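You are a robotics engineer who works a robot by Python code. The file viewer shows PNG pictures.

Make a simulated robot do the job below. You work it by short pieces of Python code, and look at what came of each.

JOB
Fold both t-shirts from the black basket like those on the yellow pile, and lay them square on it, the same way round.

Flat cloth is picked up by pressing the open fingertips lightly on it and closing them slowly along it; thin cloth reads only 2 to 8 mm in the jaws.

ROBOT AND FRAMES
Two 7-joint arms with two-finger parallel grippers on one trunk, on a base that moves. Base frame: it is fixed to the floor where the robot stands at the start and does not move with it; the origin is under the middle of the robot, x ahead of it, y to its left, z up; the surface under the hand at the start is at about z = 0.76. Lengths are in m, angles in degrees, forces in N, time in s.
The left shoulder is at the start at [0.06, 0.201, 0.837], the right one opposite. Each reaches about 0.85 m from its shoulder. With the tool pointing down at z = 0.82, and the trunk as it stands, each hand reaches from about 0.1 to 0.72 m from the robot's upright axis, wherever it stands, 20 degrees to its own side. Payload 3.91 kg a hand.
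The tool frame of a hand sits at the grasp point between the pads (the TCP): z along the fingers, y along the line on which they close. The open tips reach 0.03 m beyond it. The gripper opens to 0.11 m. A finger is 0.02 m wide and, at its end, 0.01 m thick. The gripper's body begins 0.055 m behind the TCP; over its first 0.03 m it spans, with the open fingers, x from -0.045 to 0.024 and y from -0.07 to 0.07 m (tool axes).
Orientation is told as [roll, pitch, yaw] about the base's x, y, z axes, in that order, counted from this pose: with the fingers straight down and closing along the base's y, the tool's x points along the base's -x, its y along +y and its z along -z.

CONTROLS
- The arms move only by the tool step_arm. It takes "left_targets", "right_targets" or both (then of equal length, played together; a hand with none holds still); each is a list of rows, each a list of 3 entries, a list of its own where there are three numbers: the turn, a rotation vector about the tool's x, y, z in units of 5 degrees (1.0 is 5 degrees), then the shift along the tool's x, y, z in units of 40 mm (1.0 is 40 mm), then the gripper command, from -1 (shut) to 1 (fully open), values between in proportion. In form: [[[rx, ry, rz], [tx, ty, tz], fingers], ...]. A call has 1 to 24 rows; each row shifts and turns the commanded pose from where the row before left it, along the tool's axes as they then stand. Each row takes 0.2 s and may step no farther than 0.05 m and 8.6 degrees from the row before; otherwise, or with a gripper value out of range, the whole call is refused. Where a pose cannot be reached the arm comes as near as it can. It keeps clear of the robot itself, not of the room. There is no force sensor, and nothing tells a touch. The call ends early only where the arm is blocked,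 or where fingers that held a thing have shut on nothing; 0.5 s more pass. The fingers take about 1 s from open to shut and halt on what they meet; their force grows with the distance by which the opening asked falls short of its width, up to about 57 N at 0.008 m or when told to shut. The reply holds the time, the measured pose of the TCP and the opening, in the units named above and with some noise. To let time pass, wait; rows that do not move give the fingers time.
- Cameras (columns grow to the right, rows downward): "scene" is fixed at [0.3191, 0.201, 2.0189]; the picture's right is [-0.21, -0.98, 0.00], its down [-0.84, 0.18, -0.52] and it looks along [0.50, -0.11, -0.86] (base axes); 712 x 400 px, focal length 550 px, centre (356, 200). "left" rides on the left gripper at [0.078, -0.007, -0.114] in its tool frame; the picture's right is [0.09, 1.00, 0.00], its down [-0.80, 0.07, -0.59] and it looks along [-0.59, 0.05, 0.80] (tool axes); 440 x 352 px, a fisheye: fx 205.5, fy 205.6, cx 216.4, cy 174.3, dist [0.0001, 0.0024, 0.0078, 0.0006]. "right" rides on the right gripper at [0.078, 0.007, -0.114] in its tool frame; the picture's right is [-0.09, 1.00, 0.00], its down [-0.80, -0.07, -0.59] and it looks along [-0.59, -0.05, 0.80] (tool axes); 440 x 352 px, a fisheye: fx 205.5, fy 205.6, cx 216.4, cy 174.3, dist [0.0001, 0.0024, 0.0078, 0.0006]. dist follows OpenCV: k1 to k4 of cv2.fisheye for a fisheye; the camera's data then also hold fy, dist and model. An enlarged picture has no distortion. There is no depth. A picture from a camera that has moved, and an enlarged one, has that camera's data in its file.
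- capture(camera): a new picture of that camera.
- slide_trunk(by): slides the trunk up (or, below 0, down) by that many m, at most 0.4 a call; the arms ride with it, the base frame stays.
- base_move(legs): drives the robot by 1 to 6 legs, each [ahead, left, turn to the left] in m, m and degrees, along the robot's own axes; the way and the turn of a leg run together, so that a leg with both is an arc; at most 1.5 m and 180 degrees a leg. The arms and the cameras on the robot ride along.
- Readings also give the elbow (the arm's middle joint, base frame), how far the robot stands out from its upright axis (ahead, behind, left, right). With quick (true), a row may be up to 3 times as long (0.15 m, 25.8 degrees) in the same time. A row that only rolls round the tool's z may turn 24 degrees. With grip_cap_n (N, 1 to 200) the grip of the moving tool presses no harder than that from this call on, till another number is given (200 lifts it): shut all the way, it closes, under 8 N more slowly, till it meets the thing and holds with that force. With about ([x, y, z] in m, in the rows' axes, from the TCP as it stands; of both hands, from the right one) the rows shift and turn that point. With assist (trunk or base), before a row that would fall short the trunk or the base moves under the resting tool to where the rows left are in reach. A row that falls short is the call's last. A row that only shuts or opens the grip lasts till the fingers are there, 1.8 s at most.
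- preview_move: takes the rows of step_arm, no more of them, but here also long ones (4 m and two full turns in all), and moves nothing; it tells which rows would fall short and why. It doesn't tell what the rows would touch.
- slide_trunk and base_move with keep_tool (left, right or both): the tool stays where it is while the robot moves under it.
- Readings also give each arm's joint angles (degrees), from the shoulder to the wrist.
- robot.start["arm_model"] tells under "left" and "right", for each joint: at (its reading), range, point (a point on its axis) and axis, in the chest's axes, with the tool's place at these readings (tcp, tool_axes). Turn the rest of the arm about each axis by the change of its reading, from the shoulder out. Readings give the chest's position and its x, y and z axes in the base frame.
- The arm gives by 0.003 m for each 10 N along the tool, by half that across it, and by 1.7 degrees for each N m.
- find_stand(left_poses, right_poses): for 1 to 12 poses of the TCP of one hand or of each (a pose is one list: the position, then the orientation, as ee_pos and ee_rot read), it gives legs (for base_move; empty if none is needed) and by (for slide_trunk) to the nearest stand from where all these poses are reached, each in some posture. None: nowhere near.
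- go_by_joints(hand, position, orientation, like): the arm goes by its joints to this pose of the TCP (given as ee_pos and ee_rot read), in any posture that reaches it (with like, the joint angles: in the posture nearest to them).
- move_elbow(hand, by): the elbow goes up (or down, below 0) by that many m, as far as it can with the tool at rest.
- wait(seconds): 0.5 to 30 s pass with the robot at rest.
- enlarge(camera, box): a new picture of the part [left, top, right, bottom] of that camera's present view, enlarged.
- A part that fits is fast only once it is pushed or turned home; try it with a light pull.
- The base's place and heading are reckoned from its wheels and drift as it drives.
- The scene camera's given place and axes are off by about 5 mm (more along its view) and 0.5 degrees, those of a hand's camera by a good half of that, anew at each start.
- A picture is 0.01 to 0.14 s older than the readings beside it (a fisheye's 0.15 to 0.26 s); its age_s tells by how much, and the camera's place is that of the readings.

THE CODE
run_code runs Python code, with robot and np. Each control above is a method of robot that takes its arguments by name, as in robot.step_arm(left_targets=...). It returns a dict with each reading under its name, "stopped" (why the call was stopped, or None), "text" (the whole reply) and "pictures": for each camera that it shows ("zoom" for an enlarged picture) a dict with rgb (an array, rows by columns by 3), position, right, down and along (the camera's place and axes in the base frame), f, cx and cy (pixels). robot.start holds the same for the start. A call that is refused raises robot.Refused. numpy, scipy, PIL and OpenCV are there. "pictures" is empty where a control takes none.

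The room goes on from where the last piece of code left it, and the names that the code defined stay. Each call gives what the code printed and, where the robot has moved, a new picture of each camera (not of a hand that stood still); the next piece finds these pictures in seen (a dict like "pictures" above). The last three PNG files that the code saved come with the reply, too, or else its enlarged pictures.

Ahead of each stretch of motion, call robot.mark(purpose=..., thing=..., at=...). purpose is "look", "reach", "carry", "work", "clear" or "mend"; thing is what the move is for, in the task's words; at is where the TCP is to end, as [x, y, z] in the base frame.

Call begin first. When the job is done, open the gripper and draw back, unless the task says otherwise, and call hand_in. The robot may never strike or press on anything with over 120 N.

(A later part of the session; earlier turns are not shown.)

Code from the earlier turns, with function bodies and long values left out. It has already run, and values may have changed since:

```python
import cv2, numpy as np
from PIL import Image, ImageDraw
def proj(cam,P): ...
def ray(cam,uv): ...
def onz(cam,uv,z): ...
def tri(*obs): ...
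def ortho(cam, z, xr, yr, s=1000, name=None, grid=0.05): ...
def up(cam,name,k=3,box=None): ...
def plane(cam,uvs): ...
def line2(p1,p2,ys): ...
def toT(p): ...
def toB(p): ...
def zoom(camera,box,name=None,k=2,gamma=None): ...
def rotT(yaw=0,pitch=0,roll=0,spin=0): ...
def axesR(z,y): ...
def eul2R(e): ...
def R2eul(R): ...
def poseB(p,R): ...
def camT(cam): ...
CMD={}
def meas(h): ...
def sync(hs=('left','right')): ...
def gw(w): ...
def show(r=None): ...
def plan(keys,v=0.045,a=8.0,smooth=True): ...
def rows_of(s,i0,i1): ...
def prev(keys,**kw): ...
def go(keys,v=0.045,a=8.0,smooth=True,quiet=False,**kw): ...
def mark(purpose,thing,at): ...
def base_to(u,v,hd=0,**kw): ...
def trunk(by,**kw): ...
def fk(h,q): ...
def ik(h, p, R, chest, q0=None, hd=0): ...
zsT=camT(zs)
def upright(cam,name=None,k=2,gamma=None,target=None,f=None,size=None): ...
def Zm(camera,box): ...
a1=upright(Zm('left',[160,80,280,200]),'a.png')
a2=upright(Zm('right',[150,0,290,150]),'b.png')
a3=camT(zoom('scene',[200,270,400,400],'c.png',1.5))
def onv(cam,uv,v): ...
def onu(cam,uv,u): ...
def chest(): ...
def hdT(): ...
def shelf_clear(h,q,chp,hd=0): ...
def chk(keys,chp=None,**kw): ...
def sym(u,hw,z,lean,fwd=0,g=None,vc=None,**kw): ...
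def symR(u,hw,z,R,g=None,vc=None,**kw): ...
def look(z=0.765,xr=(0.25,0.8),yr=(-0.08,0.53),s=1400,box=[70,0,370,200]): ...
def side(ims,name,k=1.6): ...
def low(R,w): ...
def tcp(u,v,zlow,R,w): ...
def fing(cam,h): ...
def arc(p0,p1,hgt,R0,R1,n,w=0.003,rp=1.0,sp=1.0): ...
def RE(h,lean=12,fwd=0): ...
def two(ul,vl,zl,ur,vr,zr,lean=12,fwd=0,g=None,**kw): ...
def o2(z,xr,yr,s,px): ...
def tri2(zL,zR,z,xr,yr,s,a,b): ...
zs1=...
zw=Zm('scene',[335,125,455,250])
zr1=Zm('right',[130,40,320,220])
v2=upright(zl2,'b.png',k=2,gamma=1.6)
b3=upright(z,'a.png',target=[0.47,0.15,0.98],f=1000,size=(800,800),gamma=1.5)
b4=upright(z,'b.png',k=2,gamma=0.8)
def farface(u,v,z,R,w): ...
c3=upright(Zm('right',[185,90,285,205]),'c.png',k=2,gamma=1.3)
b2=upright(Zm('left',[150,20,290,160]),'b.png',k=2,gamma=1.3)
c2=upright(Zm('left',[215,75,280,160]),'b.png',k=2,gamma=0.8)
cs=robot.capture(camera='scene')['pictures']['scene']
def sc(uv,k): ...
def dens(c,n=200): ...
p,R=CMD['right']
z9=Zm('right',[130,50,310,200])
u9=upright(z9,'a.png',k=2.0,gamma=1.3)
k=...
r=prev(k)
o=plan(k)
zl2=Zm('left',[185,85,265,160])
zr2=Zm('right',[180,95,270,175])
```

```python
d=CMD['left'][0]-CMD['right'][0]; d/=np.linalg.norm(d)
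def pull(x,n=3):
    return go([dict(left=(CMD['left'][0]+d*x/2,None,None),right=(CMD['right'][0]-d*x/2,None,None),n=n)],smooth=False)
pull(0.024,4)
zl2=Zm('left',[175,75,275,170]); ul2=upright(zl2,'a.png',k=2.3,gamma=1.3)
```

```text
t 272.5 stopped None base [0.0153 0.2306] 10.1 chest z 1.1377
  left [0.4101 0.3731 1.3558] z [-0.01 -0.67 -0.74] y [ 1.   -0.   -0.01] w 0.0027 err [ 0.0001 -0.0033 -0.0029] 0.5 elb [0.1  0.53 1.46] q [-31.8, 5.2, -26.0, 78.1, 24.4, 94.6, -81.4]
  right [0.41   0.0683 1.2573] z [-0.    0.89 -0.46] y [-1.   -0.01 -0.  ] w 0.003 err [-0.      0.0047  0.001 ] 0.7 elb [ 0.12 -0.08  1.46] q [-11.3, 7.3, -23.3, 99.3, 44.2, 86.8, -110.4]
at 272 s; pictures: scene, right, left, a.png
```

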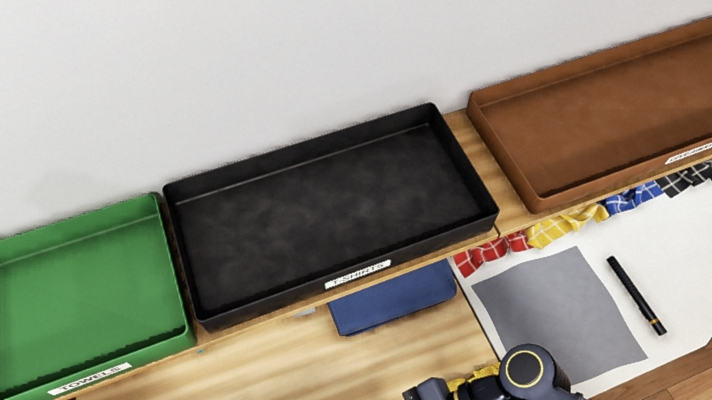

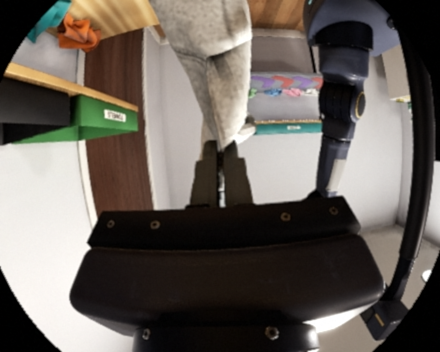

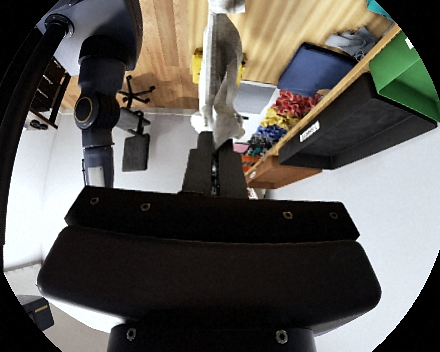

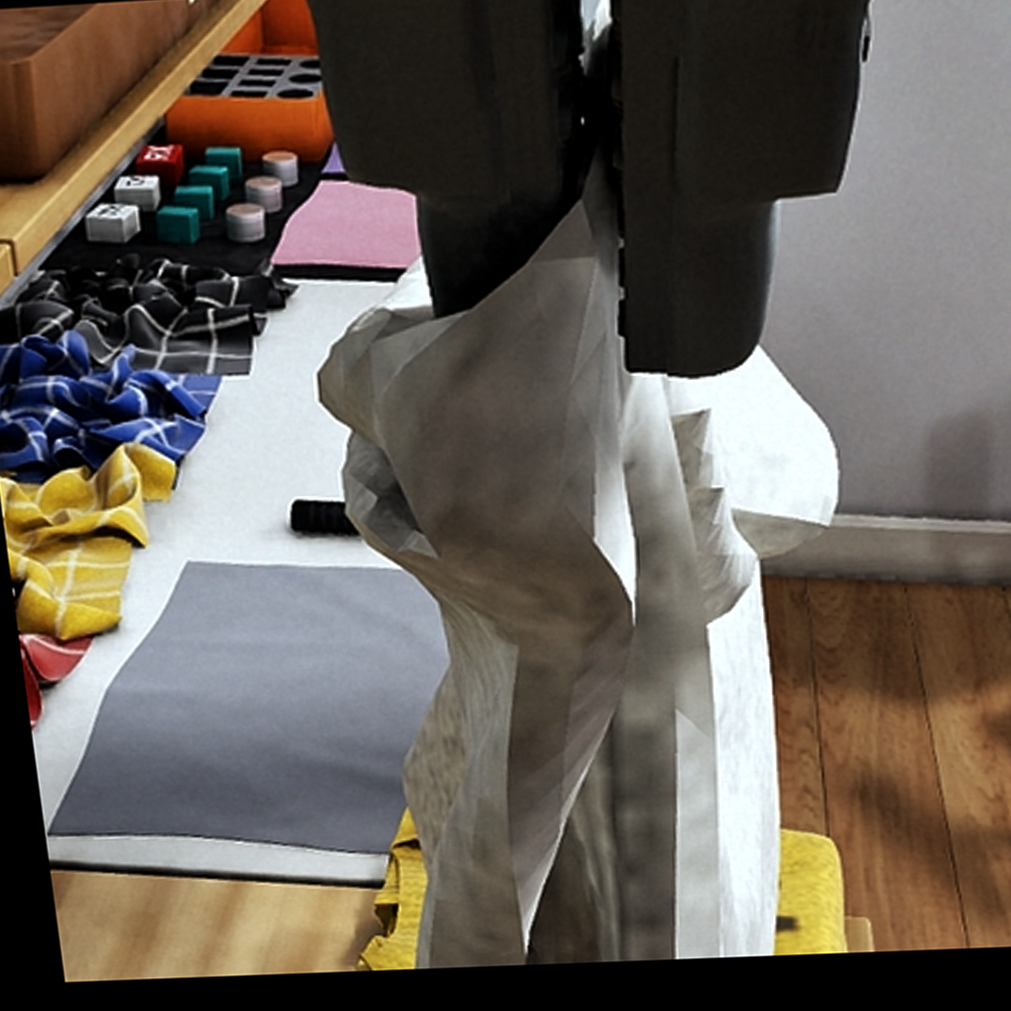

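```python
pull(0.026,4)
zl2=Zm('left',[175,75,275,170]); ul2=upright(zl2,'a.png',k=2.3,gamma=1.3)
zr2=Zm('right',[170,75,280,175]); ur2=upright(zr2,'b.png',k=2.3,gamma=1.2)
```

```text
t 276.0 stopped None base [0.0153 0.2306] 10.1 chest z 1.1377
  left [0.4098 0.3816 1.3583] z [-0.01 -0.67 -0.74] y [ 1.   -0.01 -0.01] w 0.0027 err [-0.0002 -0.0072 -0.0045] 0.7 elb [0.1  0.53 1.46] q [-30.8, 5.2, -26.5, 77.1, 24.8, 96.2, -82.3]
  right [0.4093 0.0589 1.2545] z [-0.01  0.89 -0.46] y [-1.   -0.01 -0.  ] w 0.003 err [-0.0007  0.0077  0.0023] 1.0 elb [ 0.12 -0.08  1.46] q [-10.0, 7.6, -23.9, 99.1, 44.2, 88.2, -111.9]
at 277 s; pictures: scene, right, left, a.png, b.png
```

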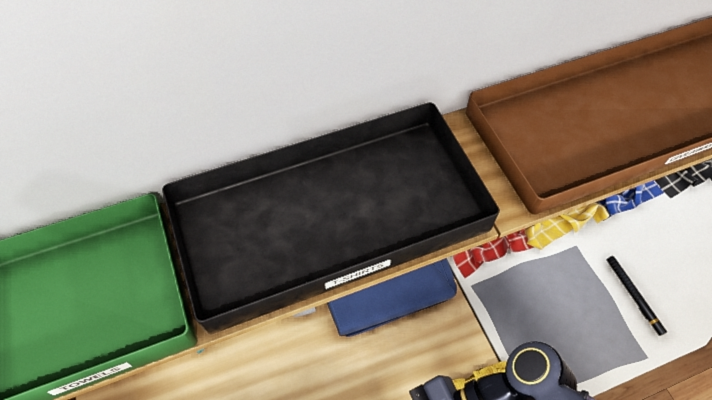

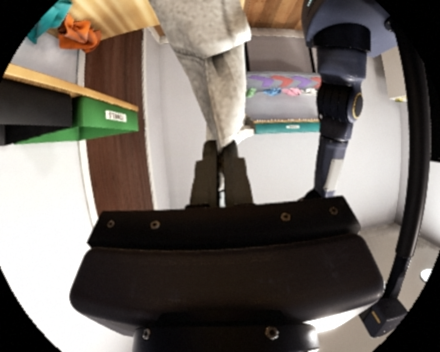

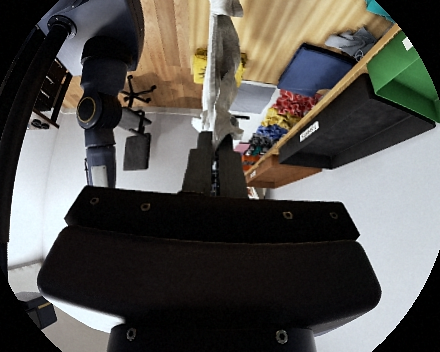

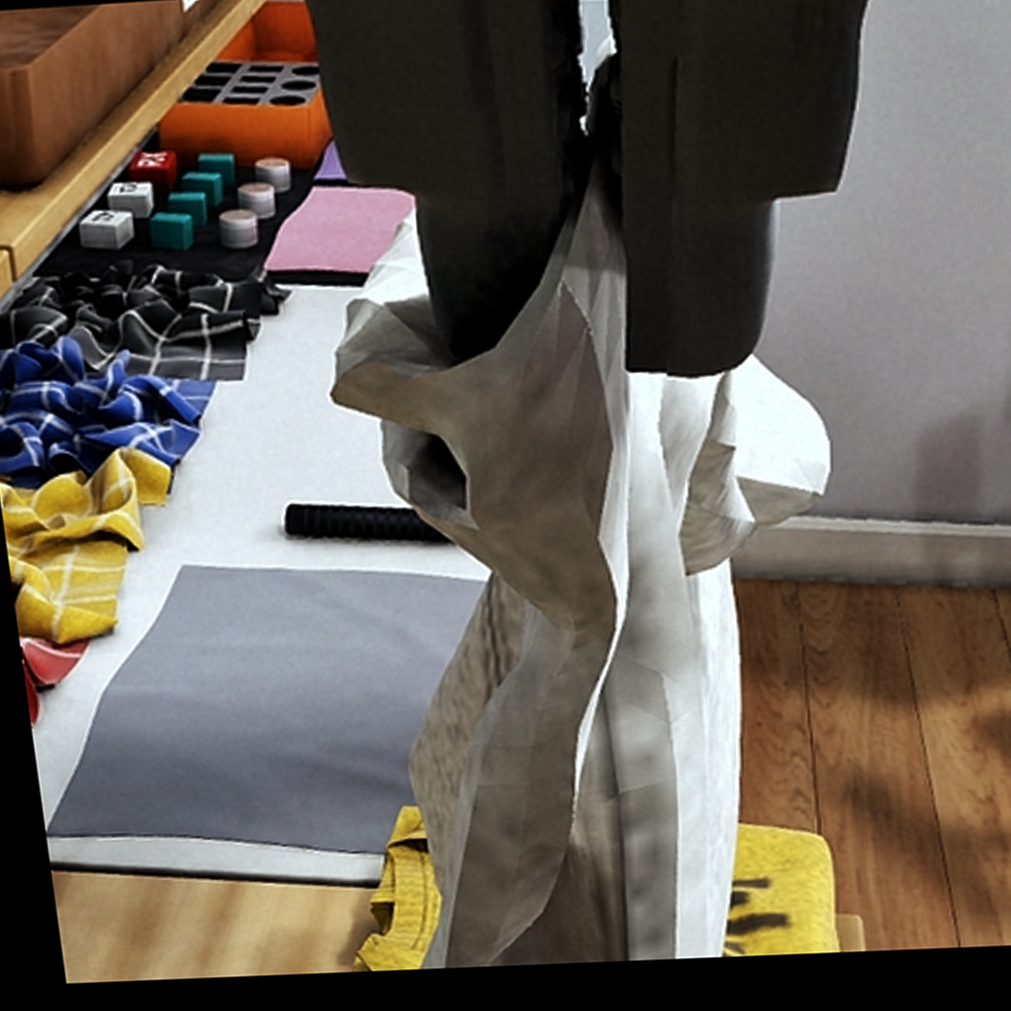

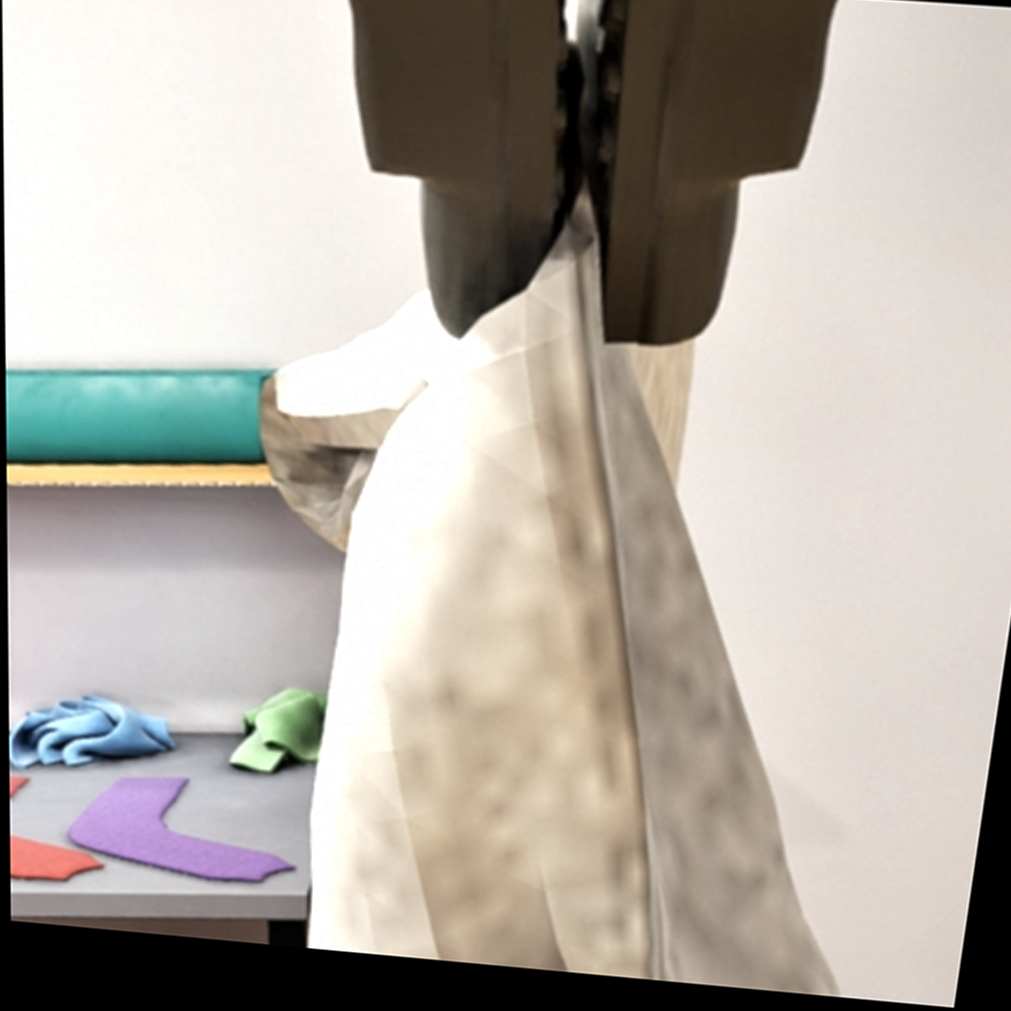

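```python
L=[]
for n,v in list(globals().items()):
    if isinstance(v,dict) and 'rgb' in v: L.append((n,v['rgb'].shape[:2],np.round(v['position'],2).tolist()))
for l in L: print(l)
```

```text
('zl', (440, 440), [0.4, 0.5, 1.38])
('zr', (440, 440), [0.4, -0.06, 1.24])
('zs', (400, 712), [0.32, 0.2, 2.02])
('zy', (400, 712), [0.32, 0.2, 2.02])
('zw', (400, 712), [0.35, 0.14, 2.02])
('c', (440, 440), [0.29, 0.3, 1.41])
('z', (440, 440), [0.31, 0.58, 1.23])
('zA', (440, 440), [0.29, 0.3, 1.11])
('zB', (440, 440), [0.36, -0.04, 1.11])
('zC', (440, 440), [0.29, 0.3, 1.11])
('z1', (440, 440), [0.38, -0.11, 1.16])
('z2', (440, 440), [0.38, -0.11, 1.16])
('z3', (440, 440), [0.38, -0.11, 1.16])
('zr1', (440, 440), [0.63, -0.1, 1.34])
('zr2', (440, 440), [0.4, -0.08, 1.24])
('z2T', (400, 712), [0.35, 0.14, 2.02])
('z3T', (400, 712), [0.35, 0.14, 2.02])
('z1T', (400, 712), [0.35, 0.14, 2.02])
('zsT', (400, 712), [0.35, 0.14, 2.02])
('zl1', (440, 440), [0.38, 0.53, 1.41])
('zz', (440, 440), [0.38, 0.53, 1.41])
('zl2', (440, 440), [0.4, 0.52, 1.39])
('a1', (880, 880), [0.37, 0.54, 1.23])
('a2', (880, 880), [0.38, 0.09, 1.51])
('a3', (400, 712), [0.35, 0.14, 2.02])
('b1', (968, 968), [0.38, -0.11, 1.16])
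('b2', (880, 880), [0.47, 0.31, 1.5])
('b3', (800, 800), [0.31, 0.58, 1.23])
('c2', (880, 880), [0.47, 0.31, 1.5])
('zL', (440, 440), [0.38, 0.03, 1.1])
('zR', (440, 440), [0.38, -0.4, 1.1])
('zs1', (400, 712), [0.35, 0.14, 2.02])
('sLL', (440, 440), [0.37, 0.41, 1.13])
('sLR', (440, 440), [0.37, 0.03, 1.13])
('sRR', (440, 440), [0.37, 0.03, 1.13])
('sRL', (440, 440), [0.37, 0.41, 1.13])
('vLL', (700, 700), [0.37, 0.41, 1.13])
('vLR', (700, 700), [0.37, 0.03, 1.13])
('vRR', (700, 700), [0.37, 0.03, 1.13])
('vRL', (700, 700), [0.37, 0.41, 1.13])
('zl_', (440, 440), [0.34, 0.41, 0.92])
('zr_', (440, 440), [0.32, 0.07, 0.92])
('v1', (700, 900), [0.34, 0.13, 0.91])
('v2', (880, 880), [0.45, 0.37, 1.32])
('b4', (880, 880), [0.31, 0.58, 1.23])
('c3', (880, 880), [0.37, -0.13, 1.14])
('cs', (400, 712), [0.32, 0.2, 2.02])
('cr', (352, 440), [0.39, -0.04, 1.16])
('cl', (352, 440), [0.41, 0.39, 1.5])
('u1', (968, 968), [0.38, -0.11, 1.16])
('u2', (1056, 1056), [0.38, -0.11, 1.16])
('u3', (968, 968), [0.38, -0.11, 1.16])
('z4', (440, 440), [0.41, 0.39, 1.5])
('z5', (440, 440), [0.41, 0.39, 1.5])
('z6', (440, 440), [0.38, -0.11, 1.16])
('u6', (1056, 1056), [0.38, -0.11, 1.16])
('z4T', (440, 440), [0.47, 0.31, 1.5])
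('z7', (440, 440), [0.44, -0.02, 1.13])
('u7', (968, 968), [0.44, -0.02, 1.13])
('z8', (440, 440), [0.44, -0.02, 1.13])
('u8', (968, 968), [0.44, -0.02, 1.13])
('z9', (440, 440), [0.44, 0.1, 1.11])
('u9', (880, 880), [0.44, 0.1, 1.11])
('z10', (440, 440), [0.47, 0.31, 1.5])
('ur', (968, 968), [0.4, -0.06, 1.24])
('ul', (968, 968), [0.4, 0.5, 1.38])
('ul2', (1011, 1011), [0.4, 0.52, 1.39])
('ur2', (1011, 1011), [0.4, -0.08, 1.24])
at 277 s; pictures: none, as the robot has not moved
```

```python
def R(im,h=600): return cv2.resize(im['rgb'],(int(im['rgb'].shape[1]*h/im['rgb'].shape[0]),h),interpolation=cv2.INTER_CUBIC)
Image.fromarray(np.concatenate([np.concatenate([R(zw,450),R(zs1,450)],1),np.concatenate([R(a3,450),R(zsT,450)],1)],0)).save('a.png')
Image.fromarray(np.concatenate([np.concatenate([R(a1),R(a2),R(b2)],1),np.concatenate([R(b3),R(b4),R(c3)],1)],0)).save('b.png')
Image.fromarray(np.concatenate([R(v2),R(c2),R(zr1)],1)).save('c.png')
del R
```

```text
at 277 s; pictures: a.png, b.png, c.png
```

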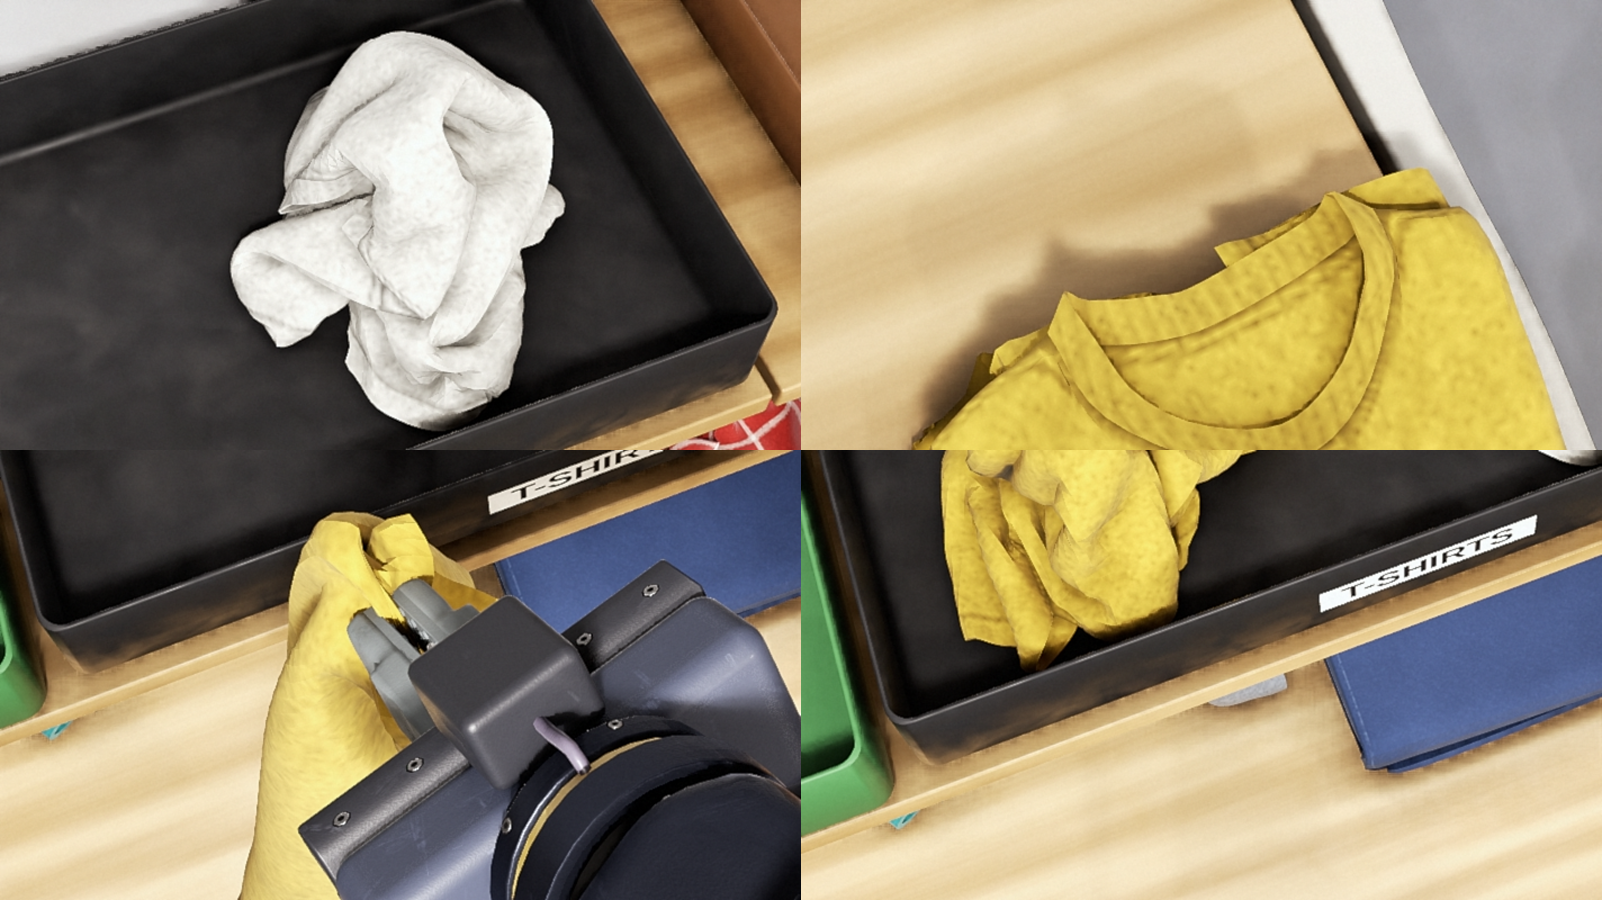

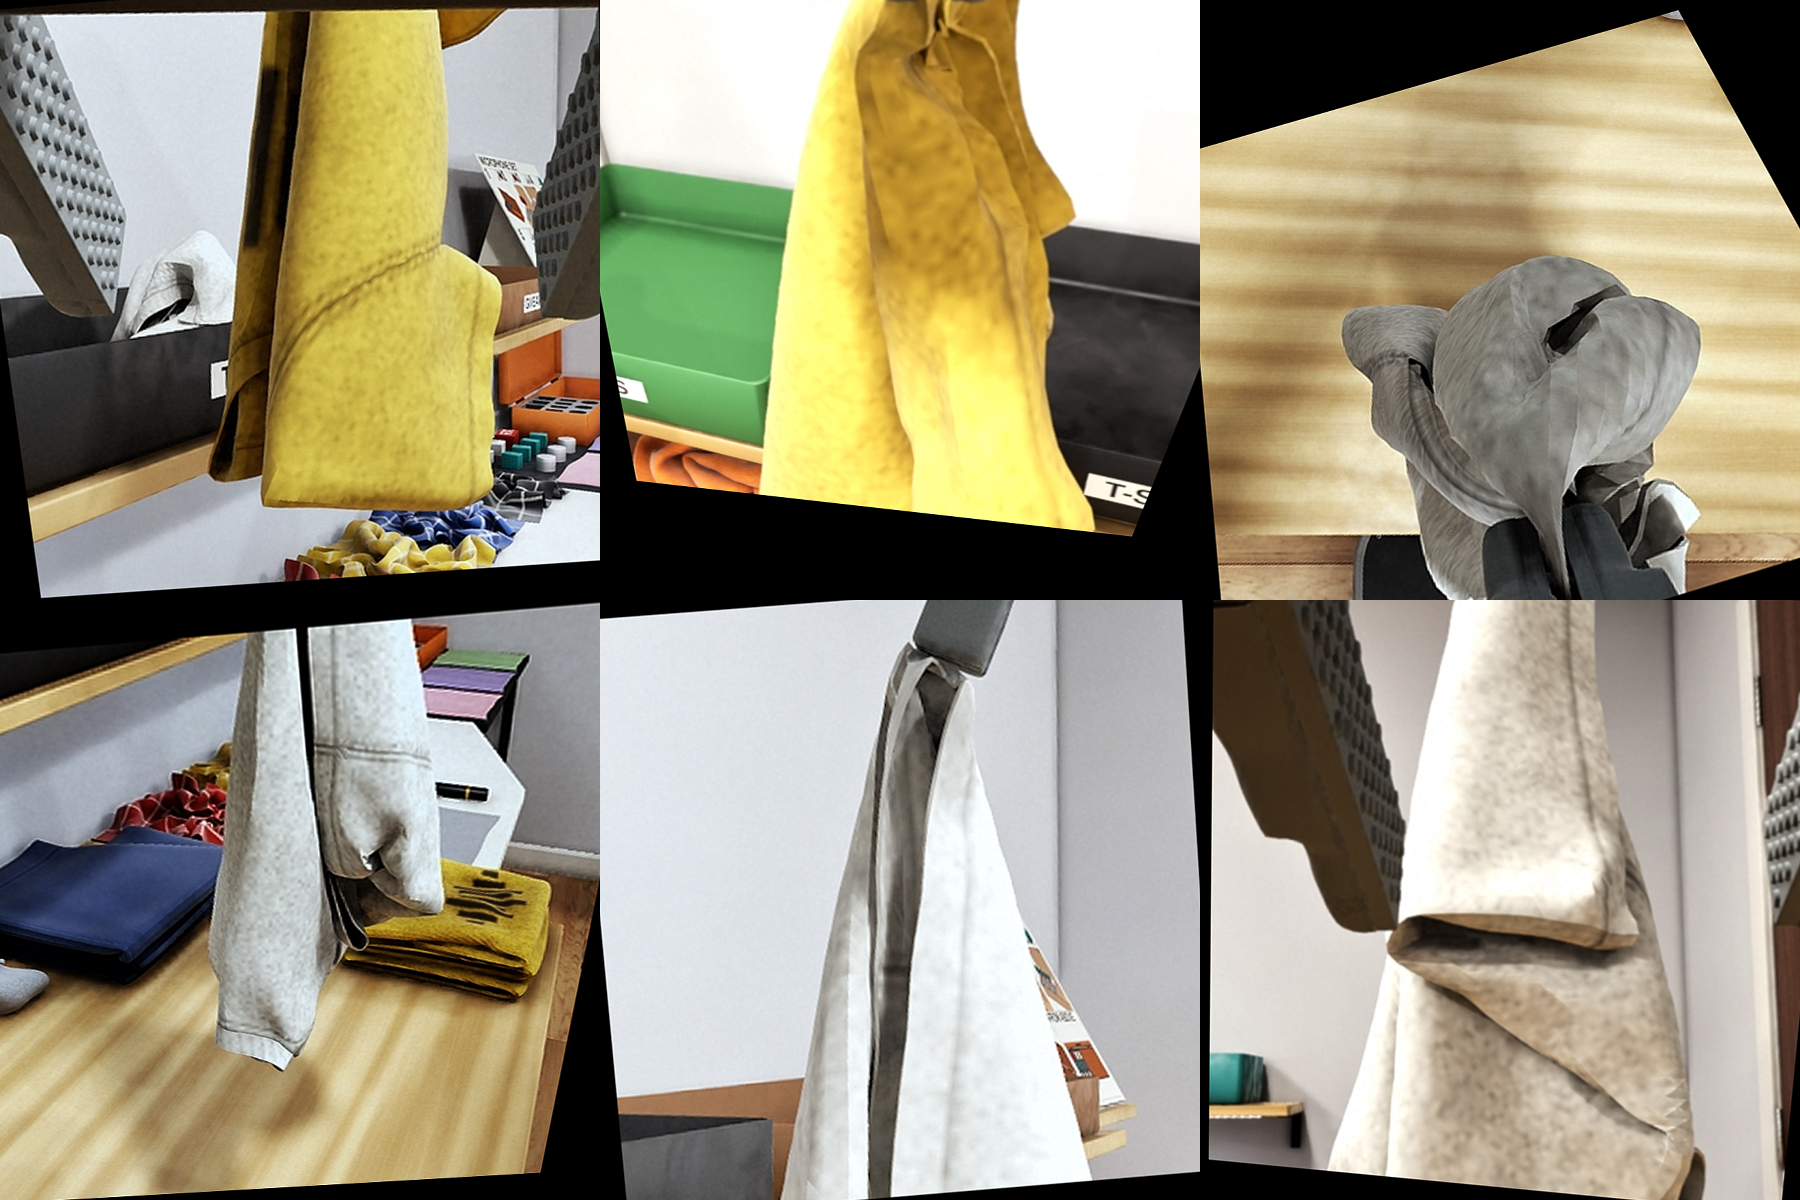

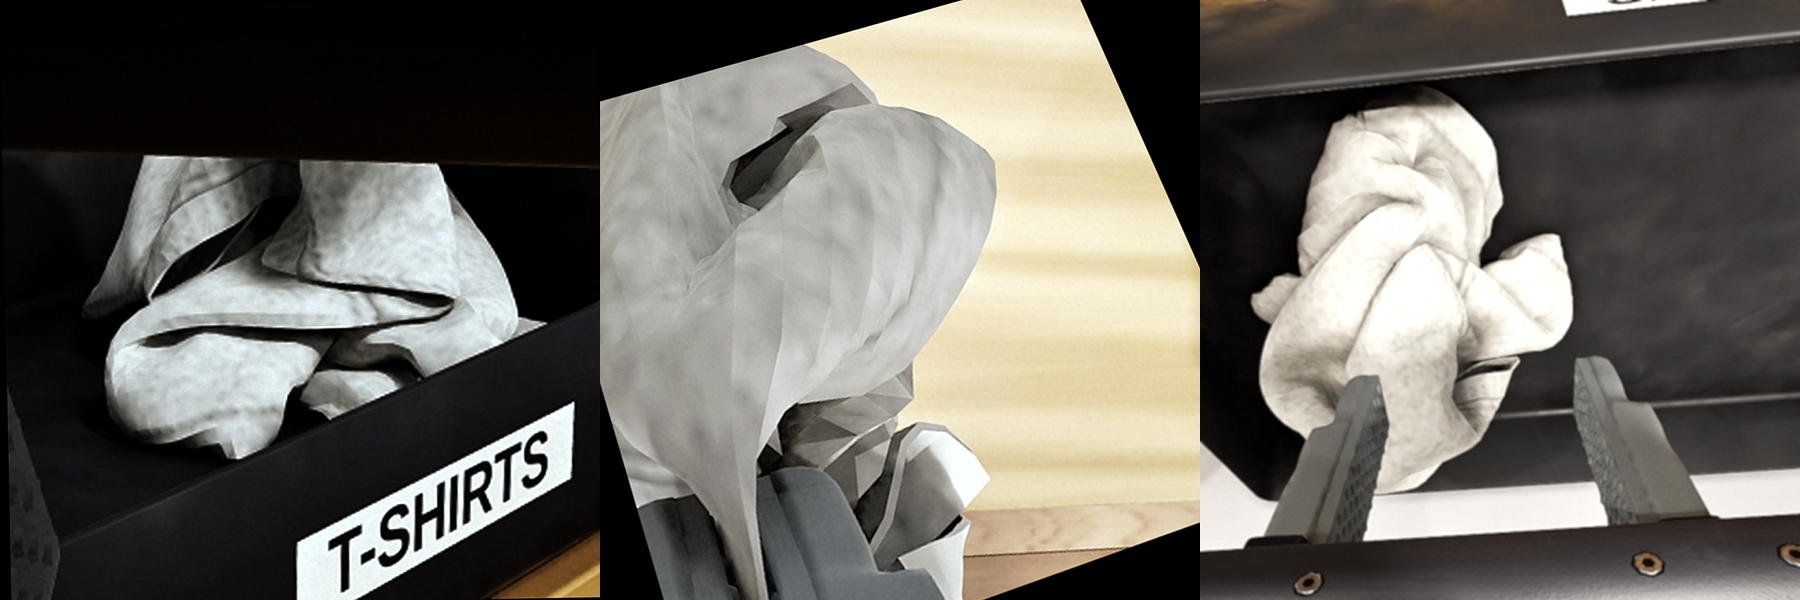

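```python
csT=camT(cs)
Rl=RE('left',42,35); Rr=RE('right',62,35)
k=[dict(left=([0.425,0.368,1.352],RE('left',42,4),None),right=([0.425,0.073,1.258],RE('right',62,4),None),n=2),
   dict(left=([0.555,0.366,1.325],Rl,None),right=([0.555,0.074,1.235],Rr,None))]
print(proj(csT,[0.57,0.34,1.30]),proj(csT,[0.57,0.1,1.22]))
r=prev(k); chk(k)
if 'every row' in r['text']:
    mark('mend','white t-shirt hem',[0.555,0.366,1.325]); go(k,v=0.035)
    c=proj(csT,[0.565,0.23,1.29]); zs2=zoom('scene',[c[0]-150,min(c[1]-85,230),c[0]+150,min(c[1]+85,400)],'a.png',k=2.2,gamma=1.6)
```

```text
[139.8726 411.7043] [324.1024 355.1172]
6 rows: every row is in reach
left rows 6 shelf clear 0.196 ik err 0 0 q end [ -24.   15.  -25.   78.   34.   63. -116.] elb/wrist [[0.16, 0.51, 1.46], [0.47, 0.5, 1.45]]
right rows 6 shelf clear 0.145 ik err 0 0 q end [  -5.   24.  -19.   85.   59.   73. -146.] elb/wrist [[0.21, -0.07, 1.43], [0.5, -0.11, 1.31]]
t 278.5 stopped None base [0.0153 0.2306] 10.1 chest z 1.1376
  left [0.5557 0.3661 1.3234] z [ 0.42 -0.67 -0.61] y [0.82 0.   0.57] w 0.0027 err [ 0.0007  0.0001 -0.0016] 0.5 elb [0.15 0.5  1.46] q [-26.6, 15.0, -27.8, 78.1, 35.2, 63.9, -116.0]
  right [0.5547 0.0751 1.2362] z [ 0.26  0.88 -0.38] y [-0.82 -0.   -0.57] w 0.003 err [-0.0003  0.0011  0.0012] 0.4 elb [ 0.21 -0.06  1.43] q [-7.1, 24.1, -21.6, 85.5, 59.6, 74.6, -145.9]
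at 278 s; pictures: scene, right, left, a.png
```

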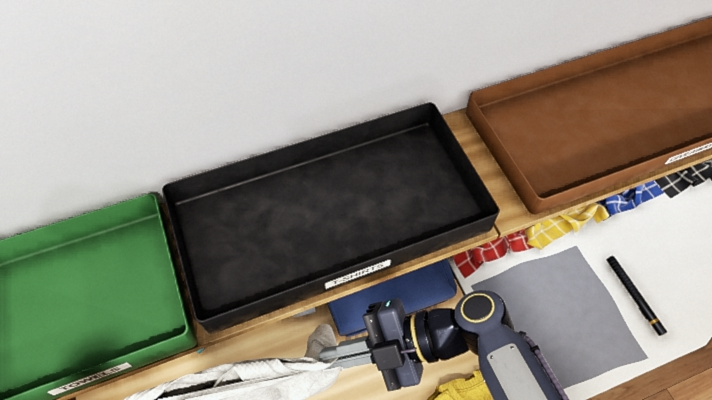

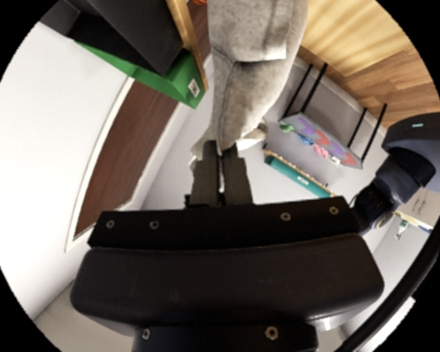

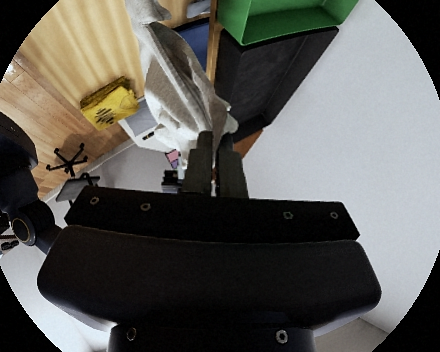

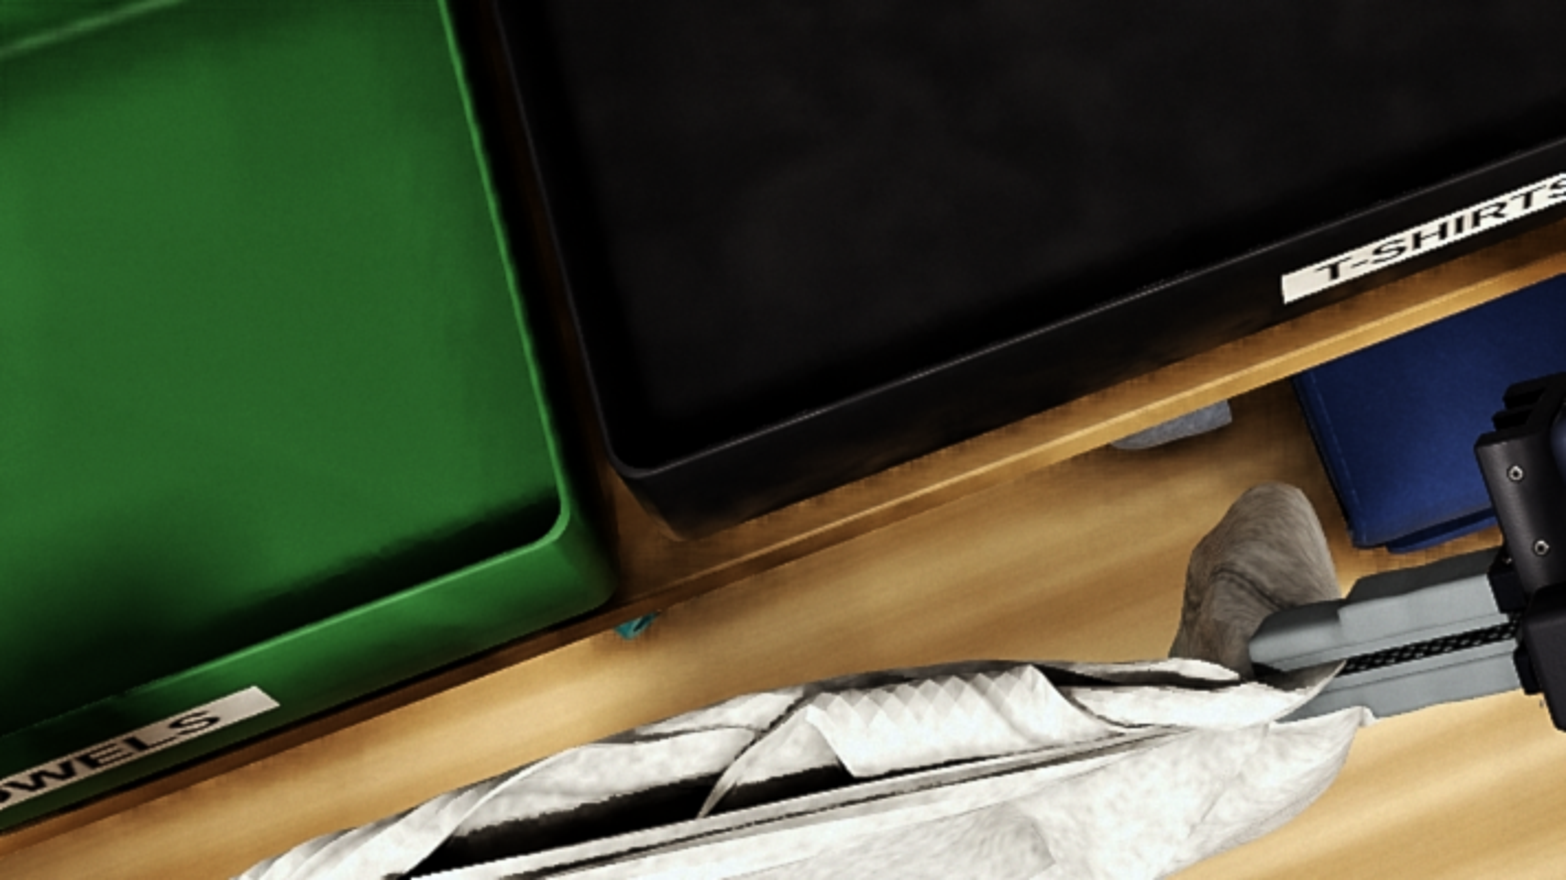

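```python
dd=np.array([0.045,-0.05,0.01])
k=[dict(left=(CMD['left'][0]+dd,None,None),right=(CMD['right'][0]+dd,None,None),n=3)]
r=prev(k); chk(k)
if 'every row' in r['text']:
    mark('look','white t-shirt hem',k[0]['left'][0]); go(k)
    c=proj(csT,meas('left')[0]+np.array([0.01,-0.08,-0.03])); print(c)
    zs2=zoom('scene',[c[0]-75,min(c[1]-42,316),c[0]+75,min(c[1]+42,400)],'a.png',k=2.2,gamma=1.8)
    zs3=zoom('scene',[c[0]-90,260,c[0]+160,400],'b.png',k=2.2,gamma=1.8)
```

```text
3 rows: every row is in reach
left rows 3 shelf clear 0.177 ik err 0 0 q end [ -28.   25.  -26.   67.   36.   64. -111.] elb/wrist [[0.2, 0.47, 1.45], [0.51, 0.45, 1.46]]
right rows 3 shelf clear 0.114 ik err 0 0 q end [  -0.   32.  -22.   69.   61.   84. -142.] elb/wrist [[0.26, -0.07, 1.41], [0.54, -0.16, 1.32]]
t 282.8 stopped None base [0.0153 0.2306] 10.1 chest z 1.1375
  left [0.6003 0.3149 1.3334] z [ 0.42 -0.67 -0.61] y [0.82 0.   0.57] w 0.0027 err [ 0.0003 -0.0011 -0.0016] 0.4 elb [0.2  0.47 1.45] q [-27.7, 24.3, -25.7, 67.2, 35.9, 63.5, -110.3]
  right [0.5994 0.025  1.2457] z [ 0.26  0.88 -0.38] y [-0.82 -0.   -0.57] w 0.003 err [-0.0006  0.001   0.0007] 0.4 elb [ 0.25 -0.07  1.41] q [-0.2, 31.8, -21.6, 69.1, 60.1, 83.7, -141.9]
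[213.5011 348.6196]
at 283 s; pictures: scene, right, left, a.png, b.png
```

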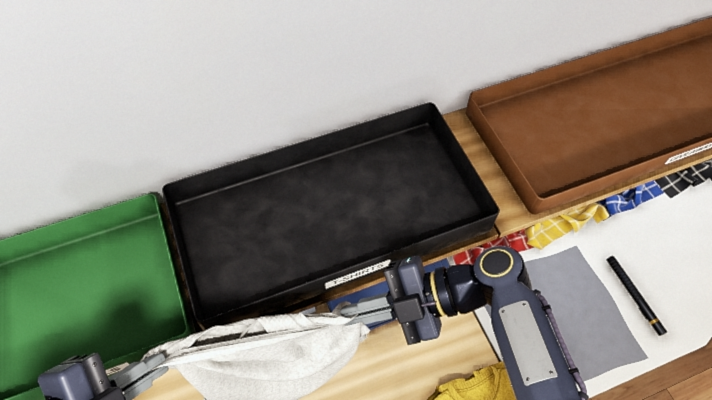

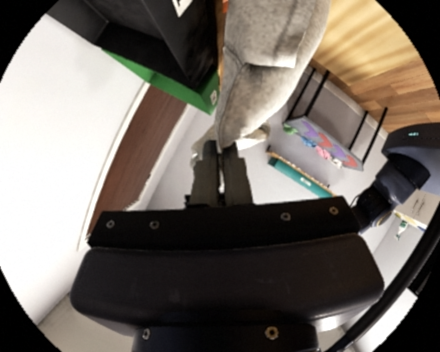

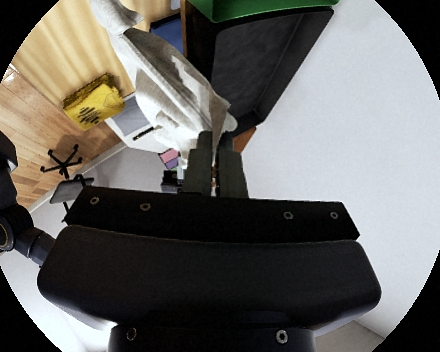

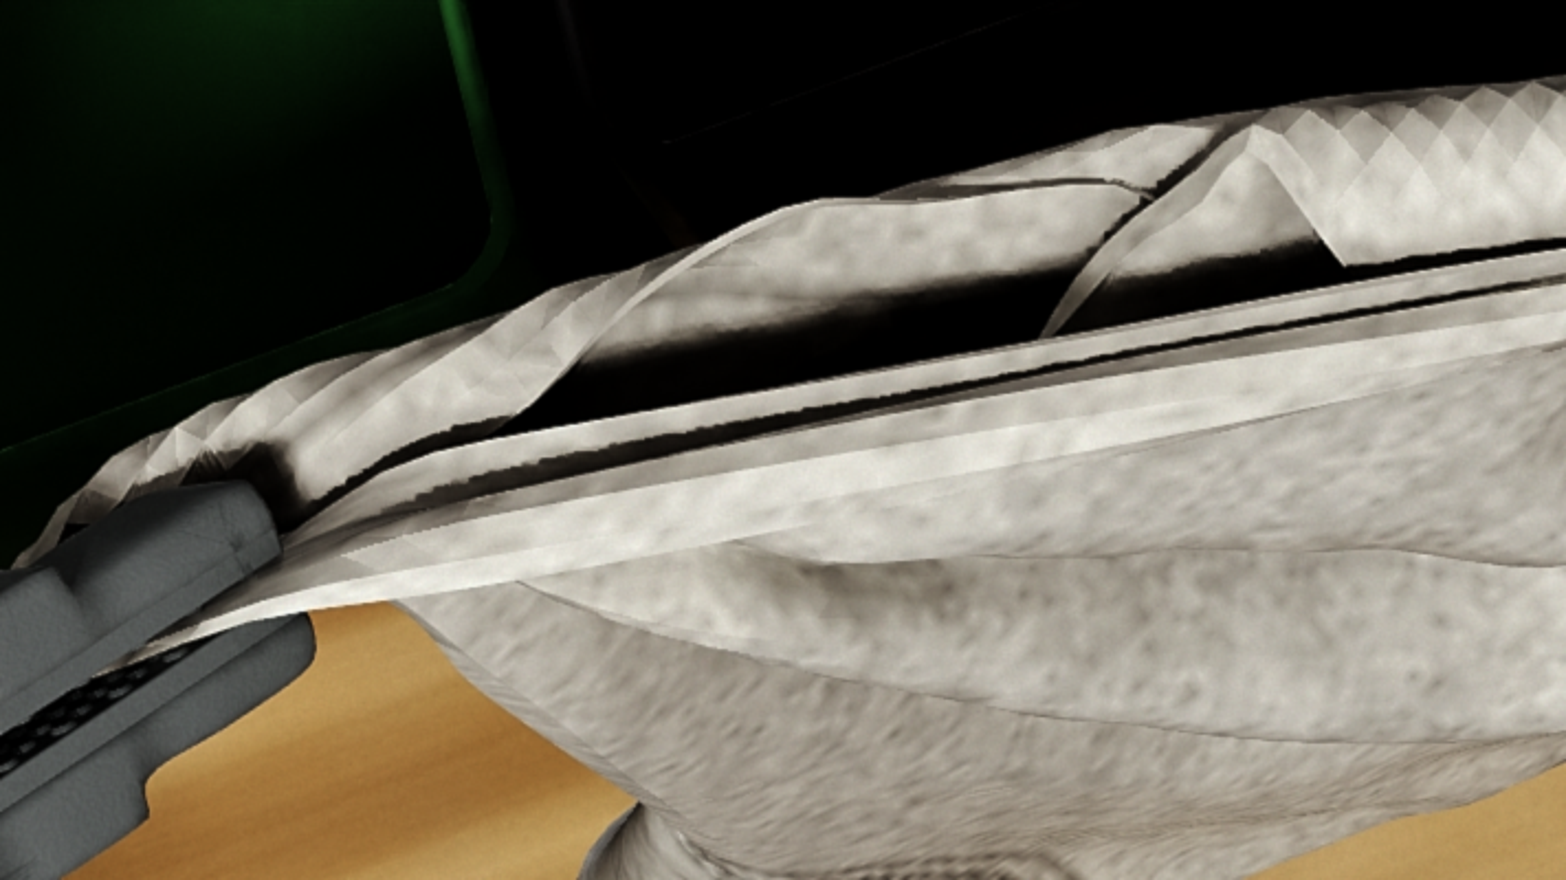

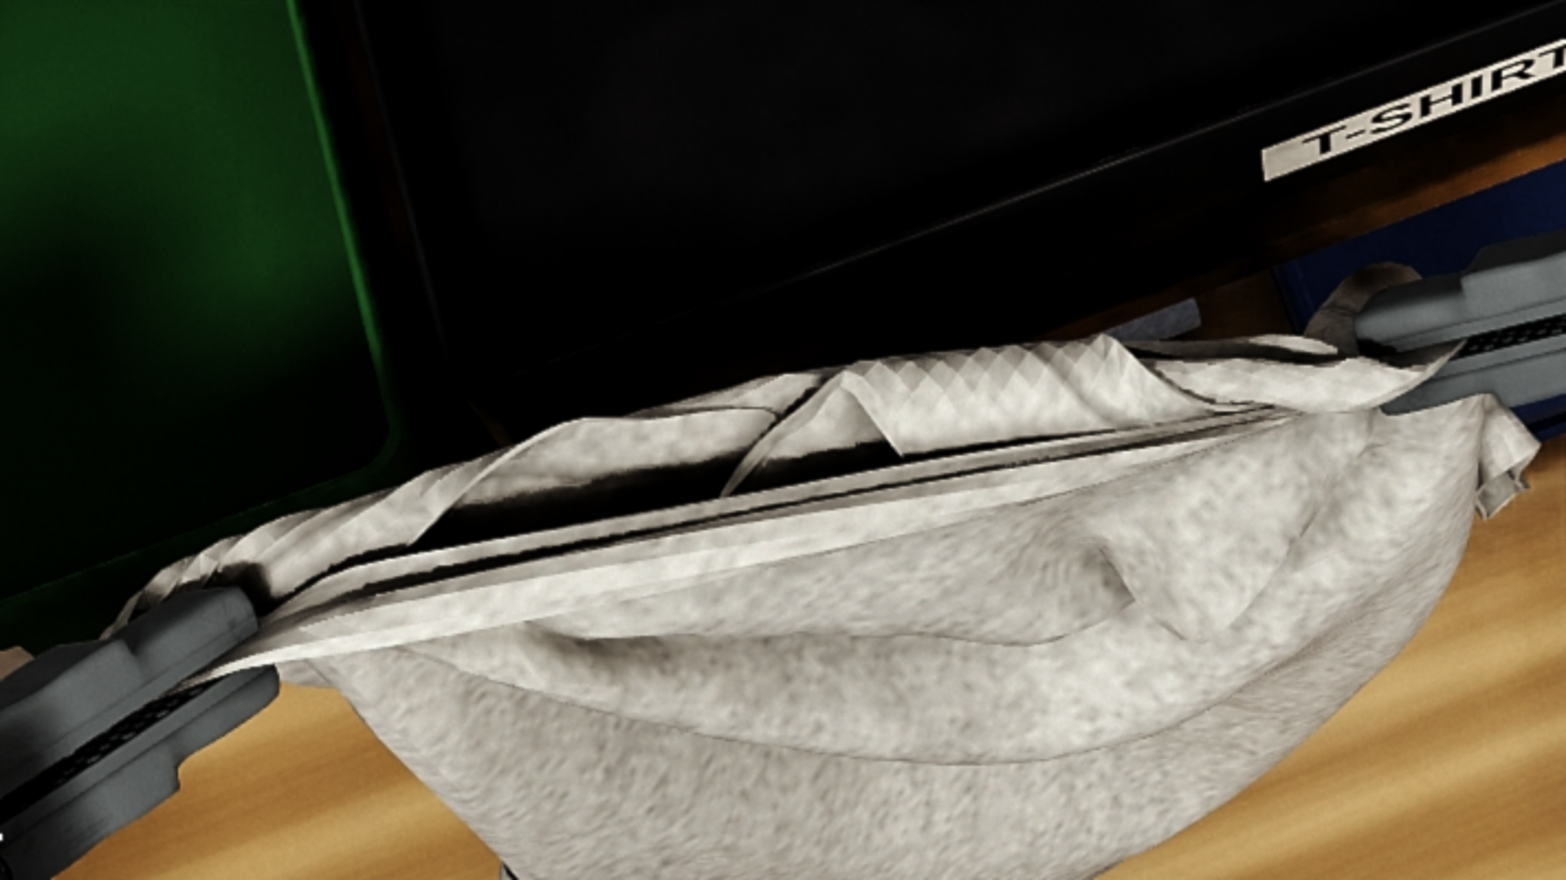

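```python
zl2=Zm('left',[130,40,270,180]); ul2=upright(zl2,'a.png',k=2.4,gamma=1.4)
zr2=Zm('right',[170,75,290,185]); ur2=upright(zr2,'b.png',k=2.3,gamma=1.2)
zs3=zoom('scene',[250,295,380,368],'c.png',k=2.2,gamma=2.2)
```

```text
at 287 s; pictures: a.png, b.png, c.png
```

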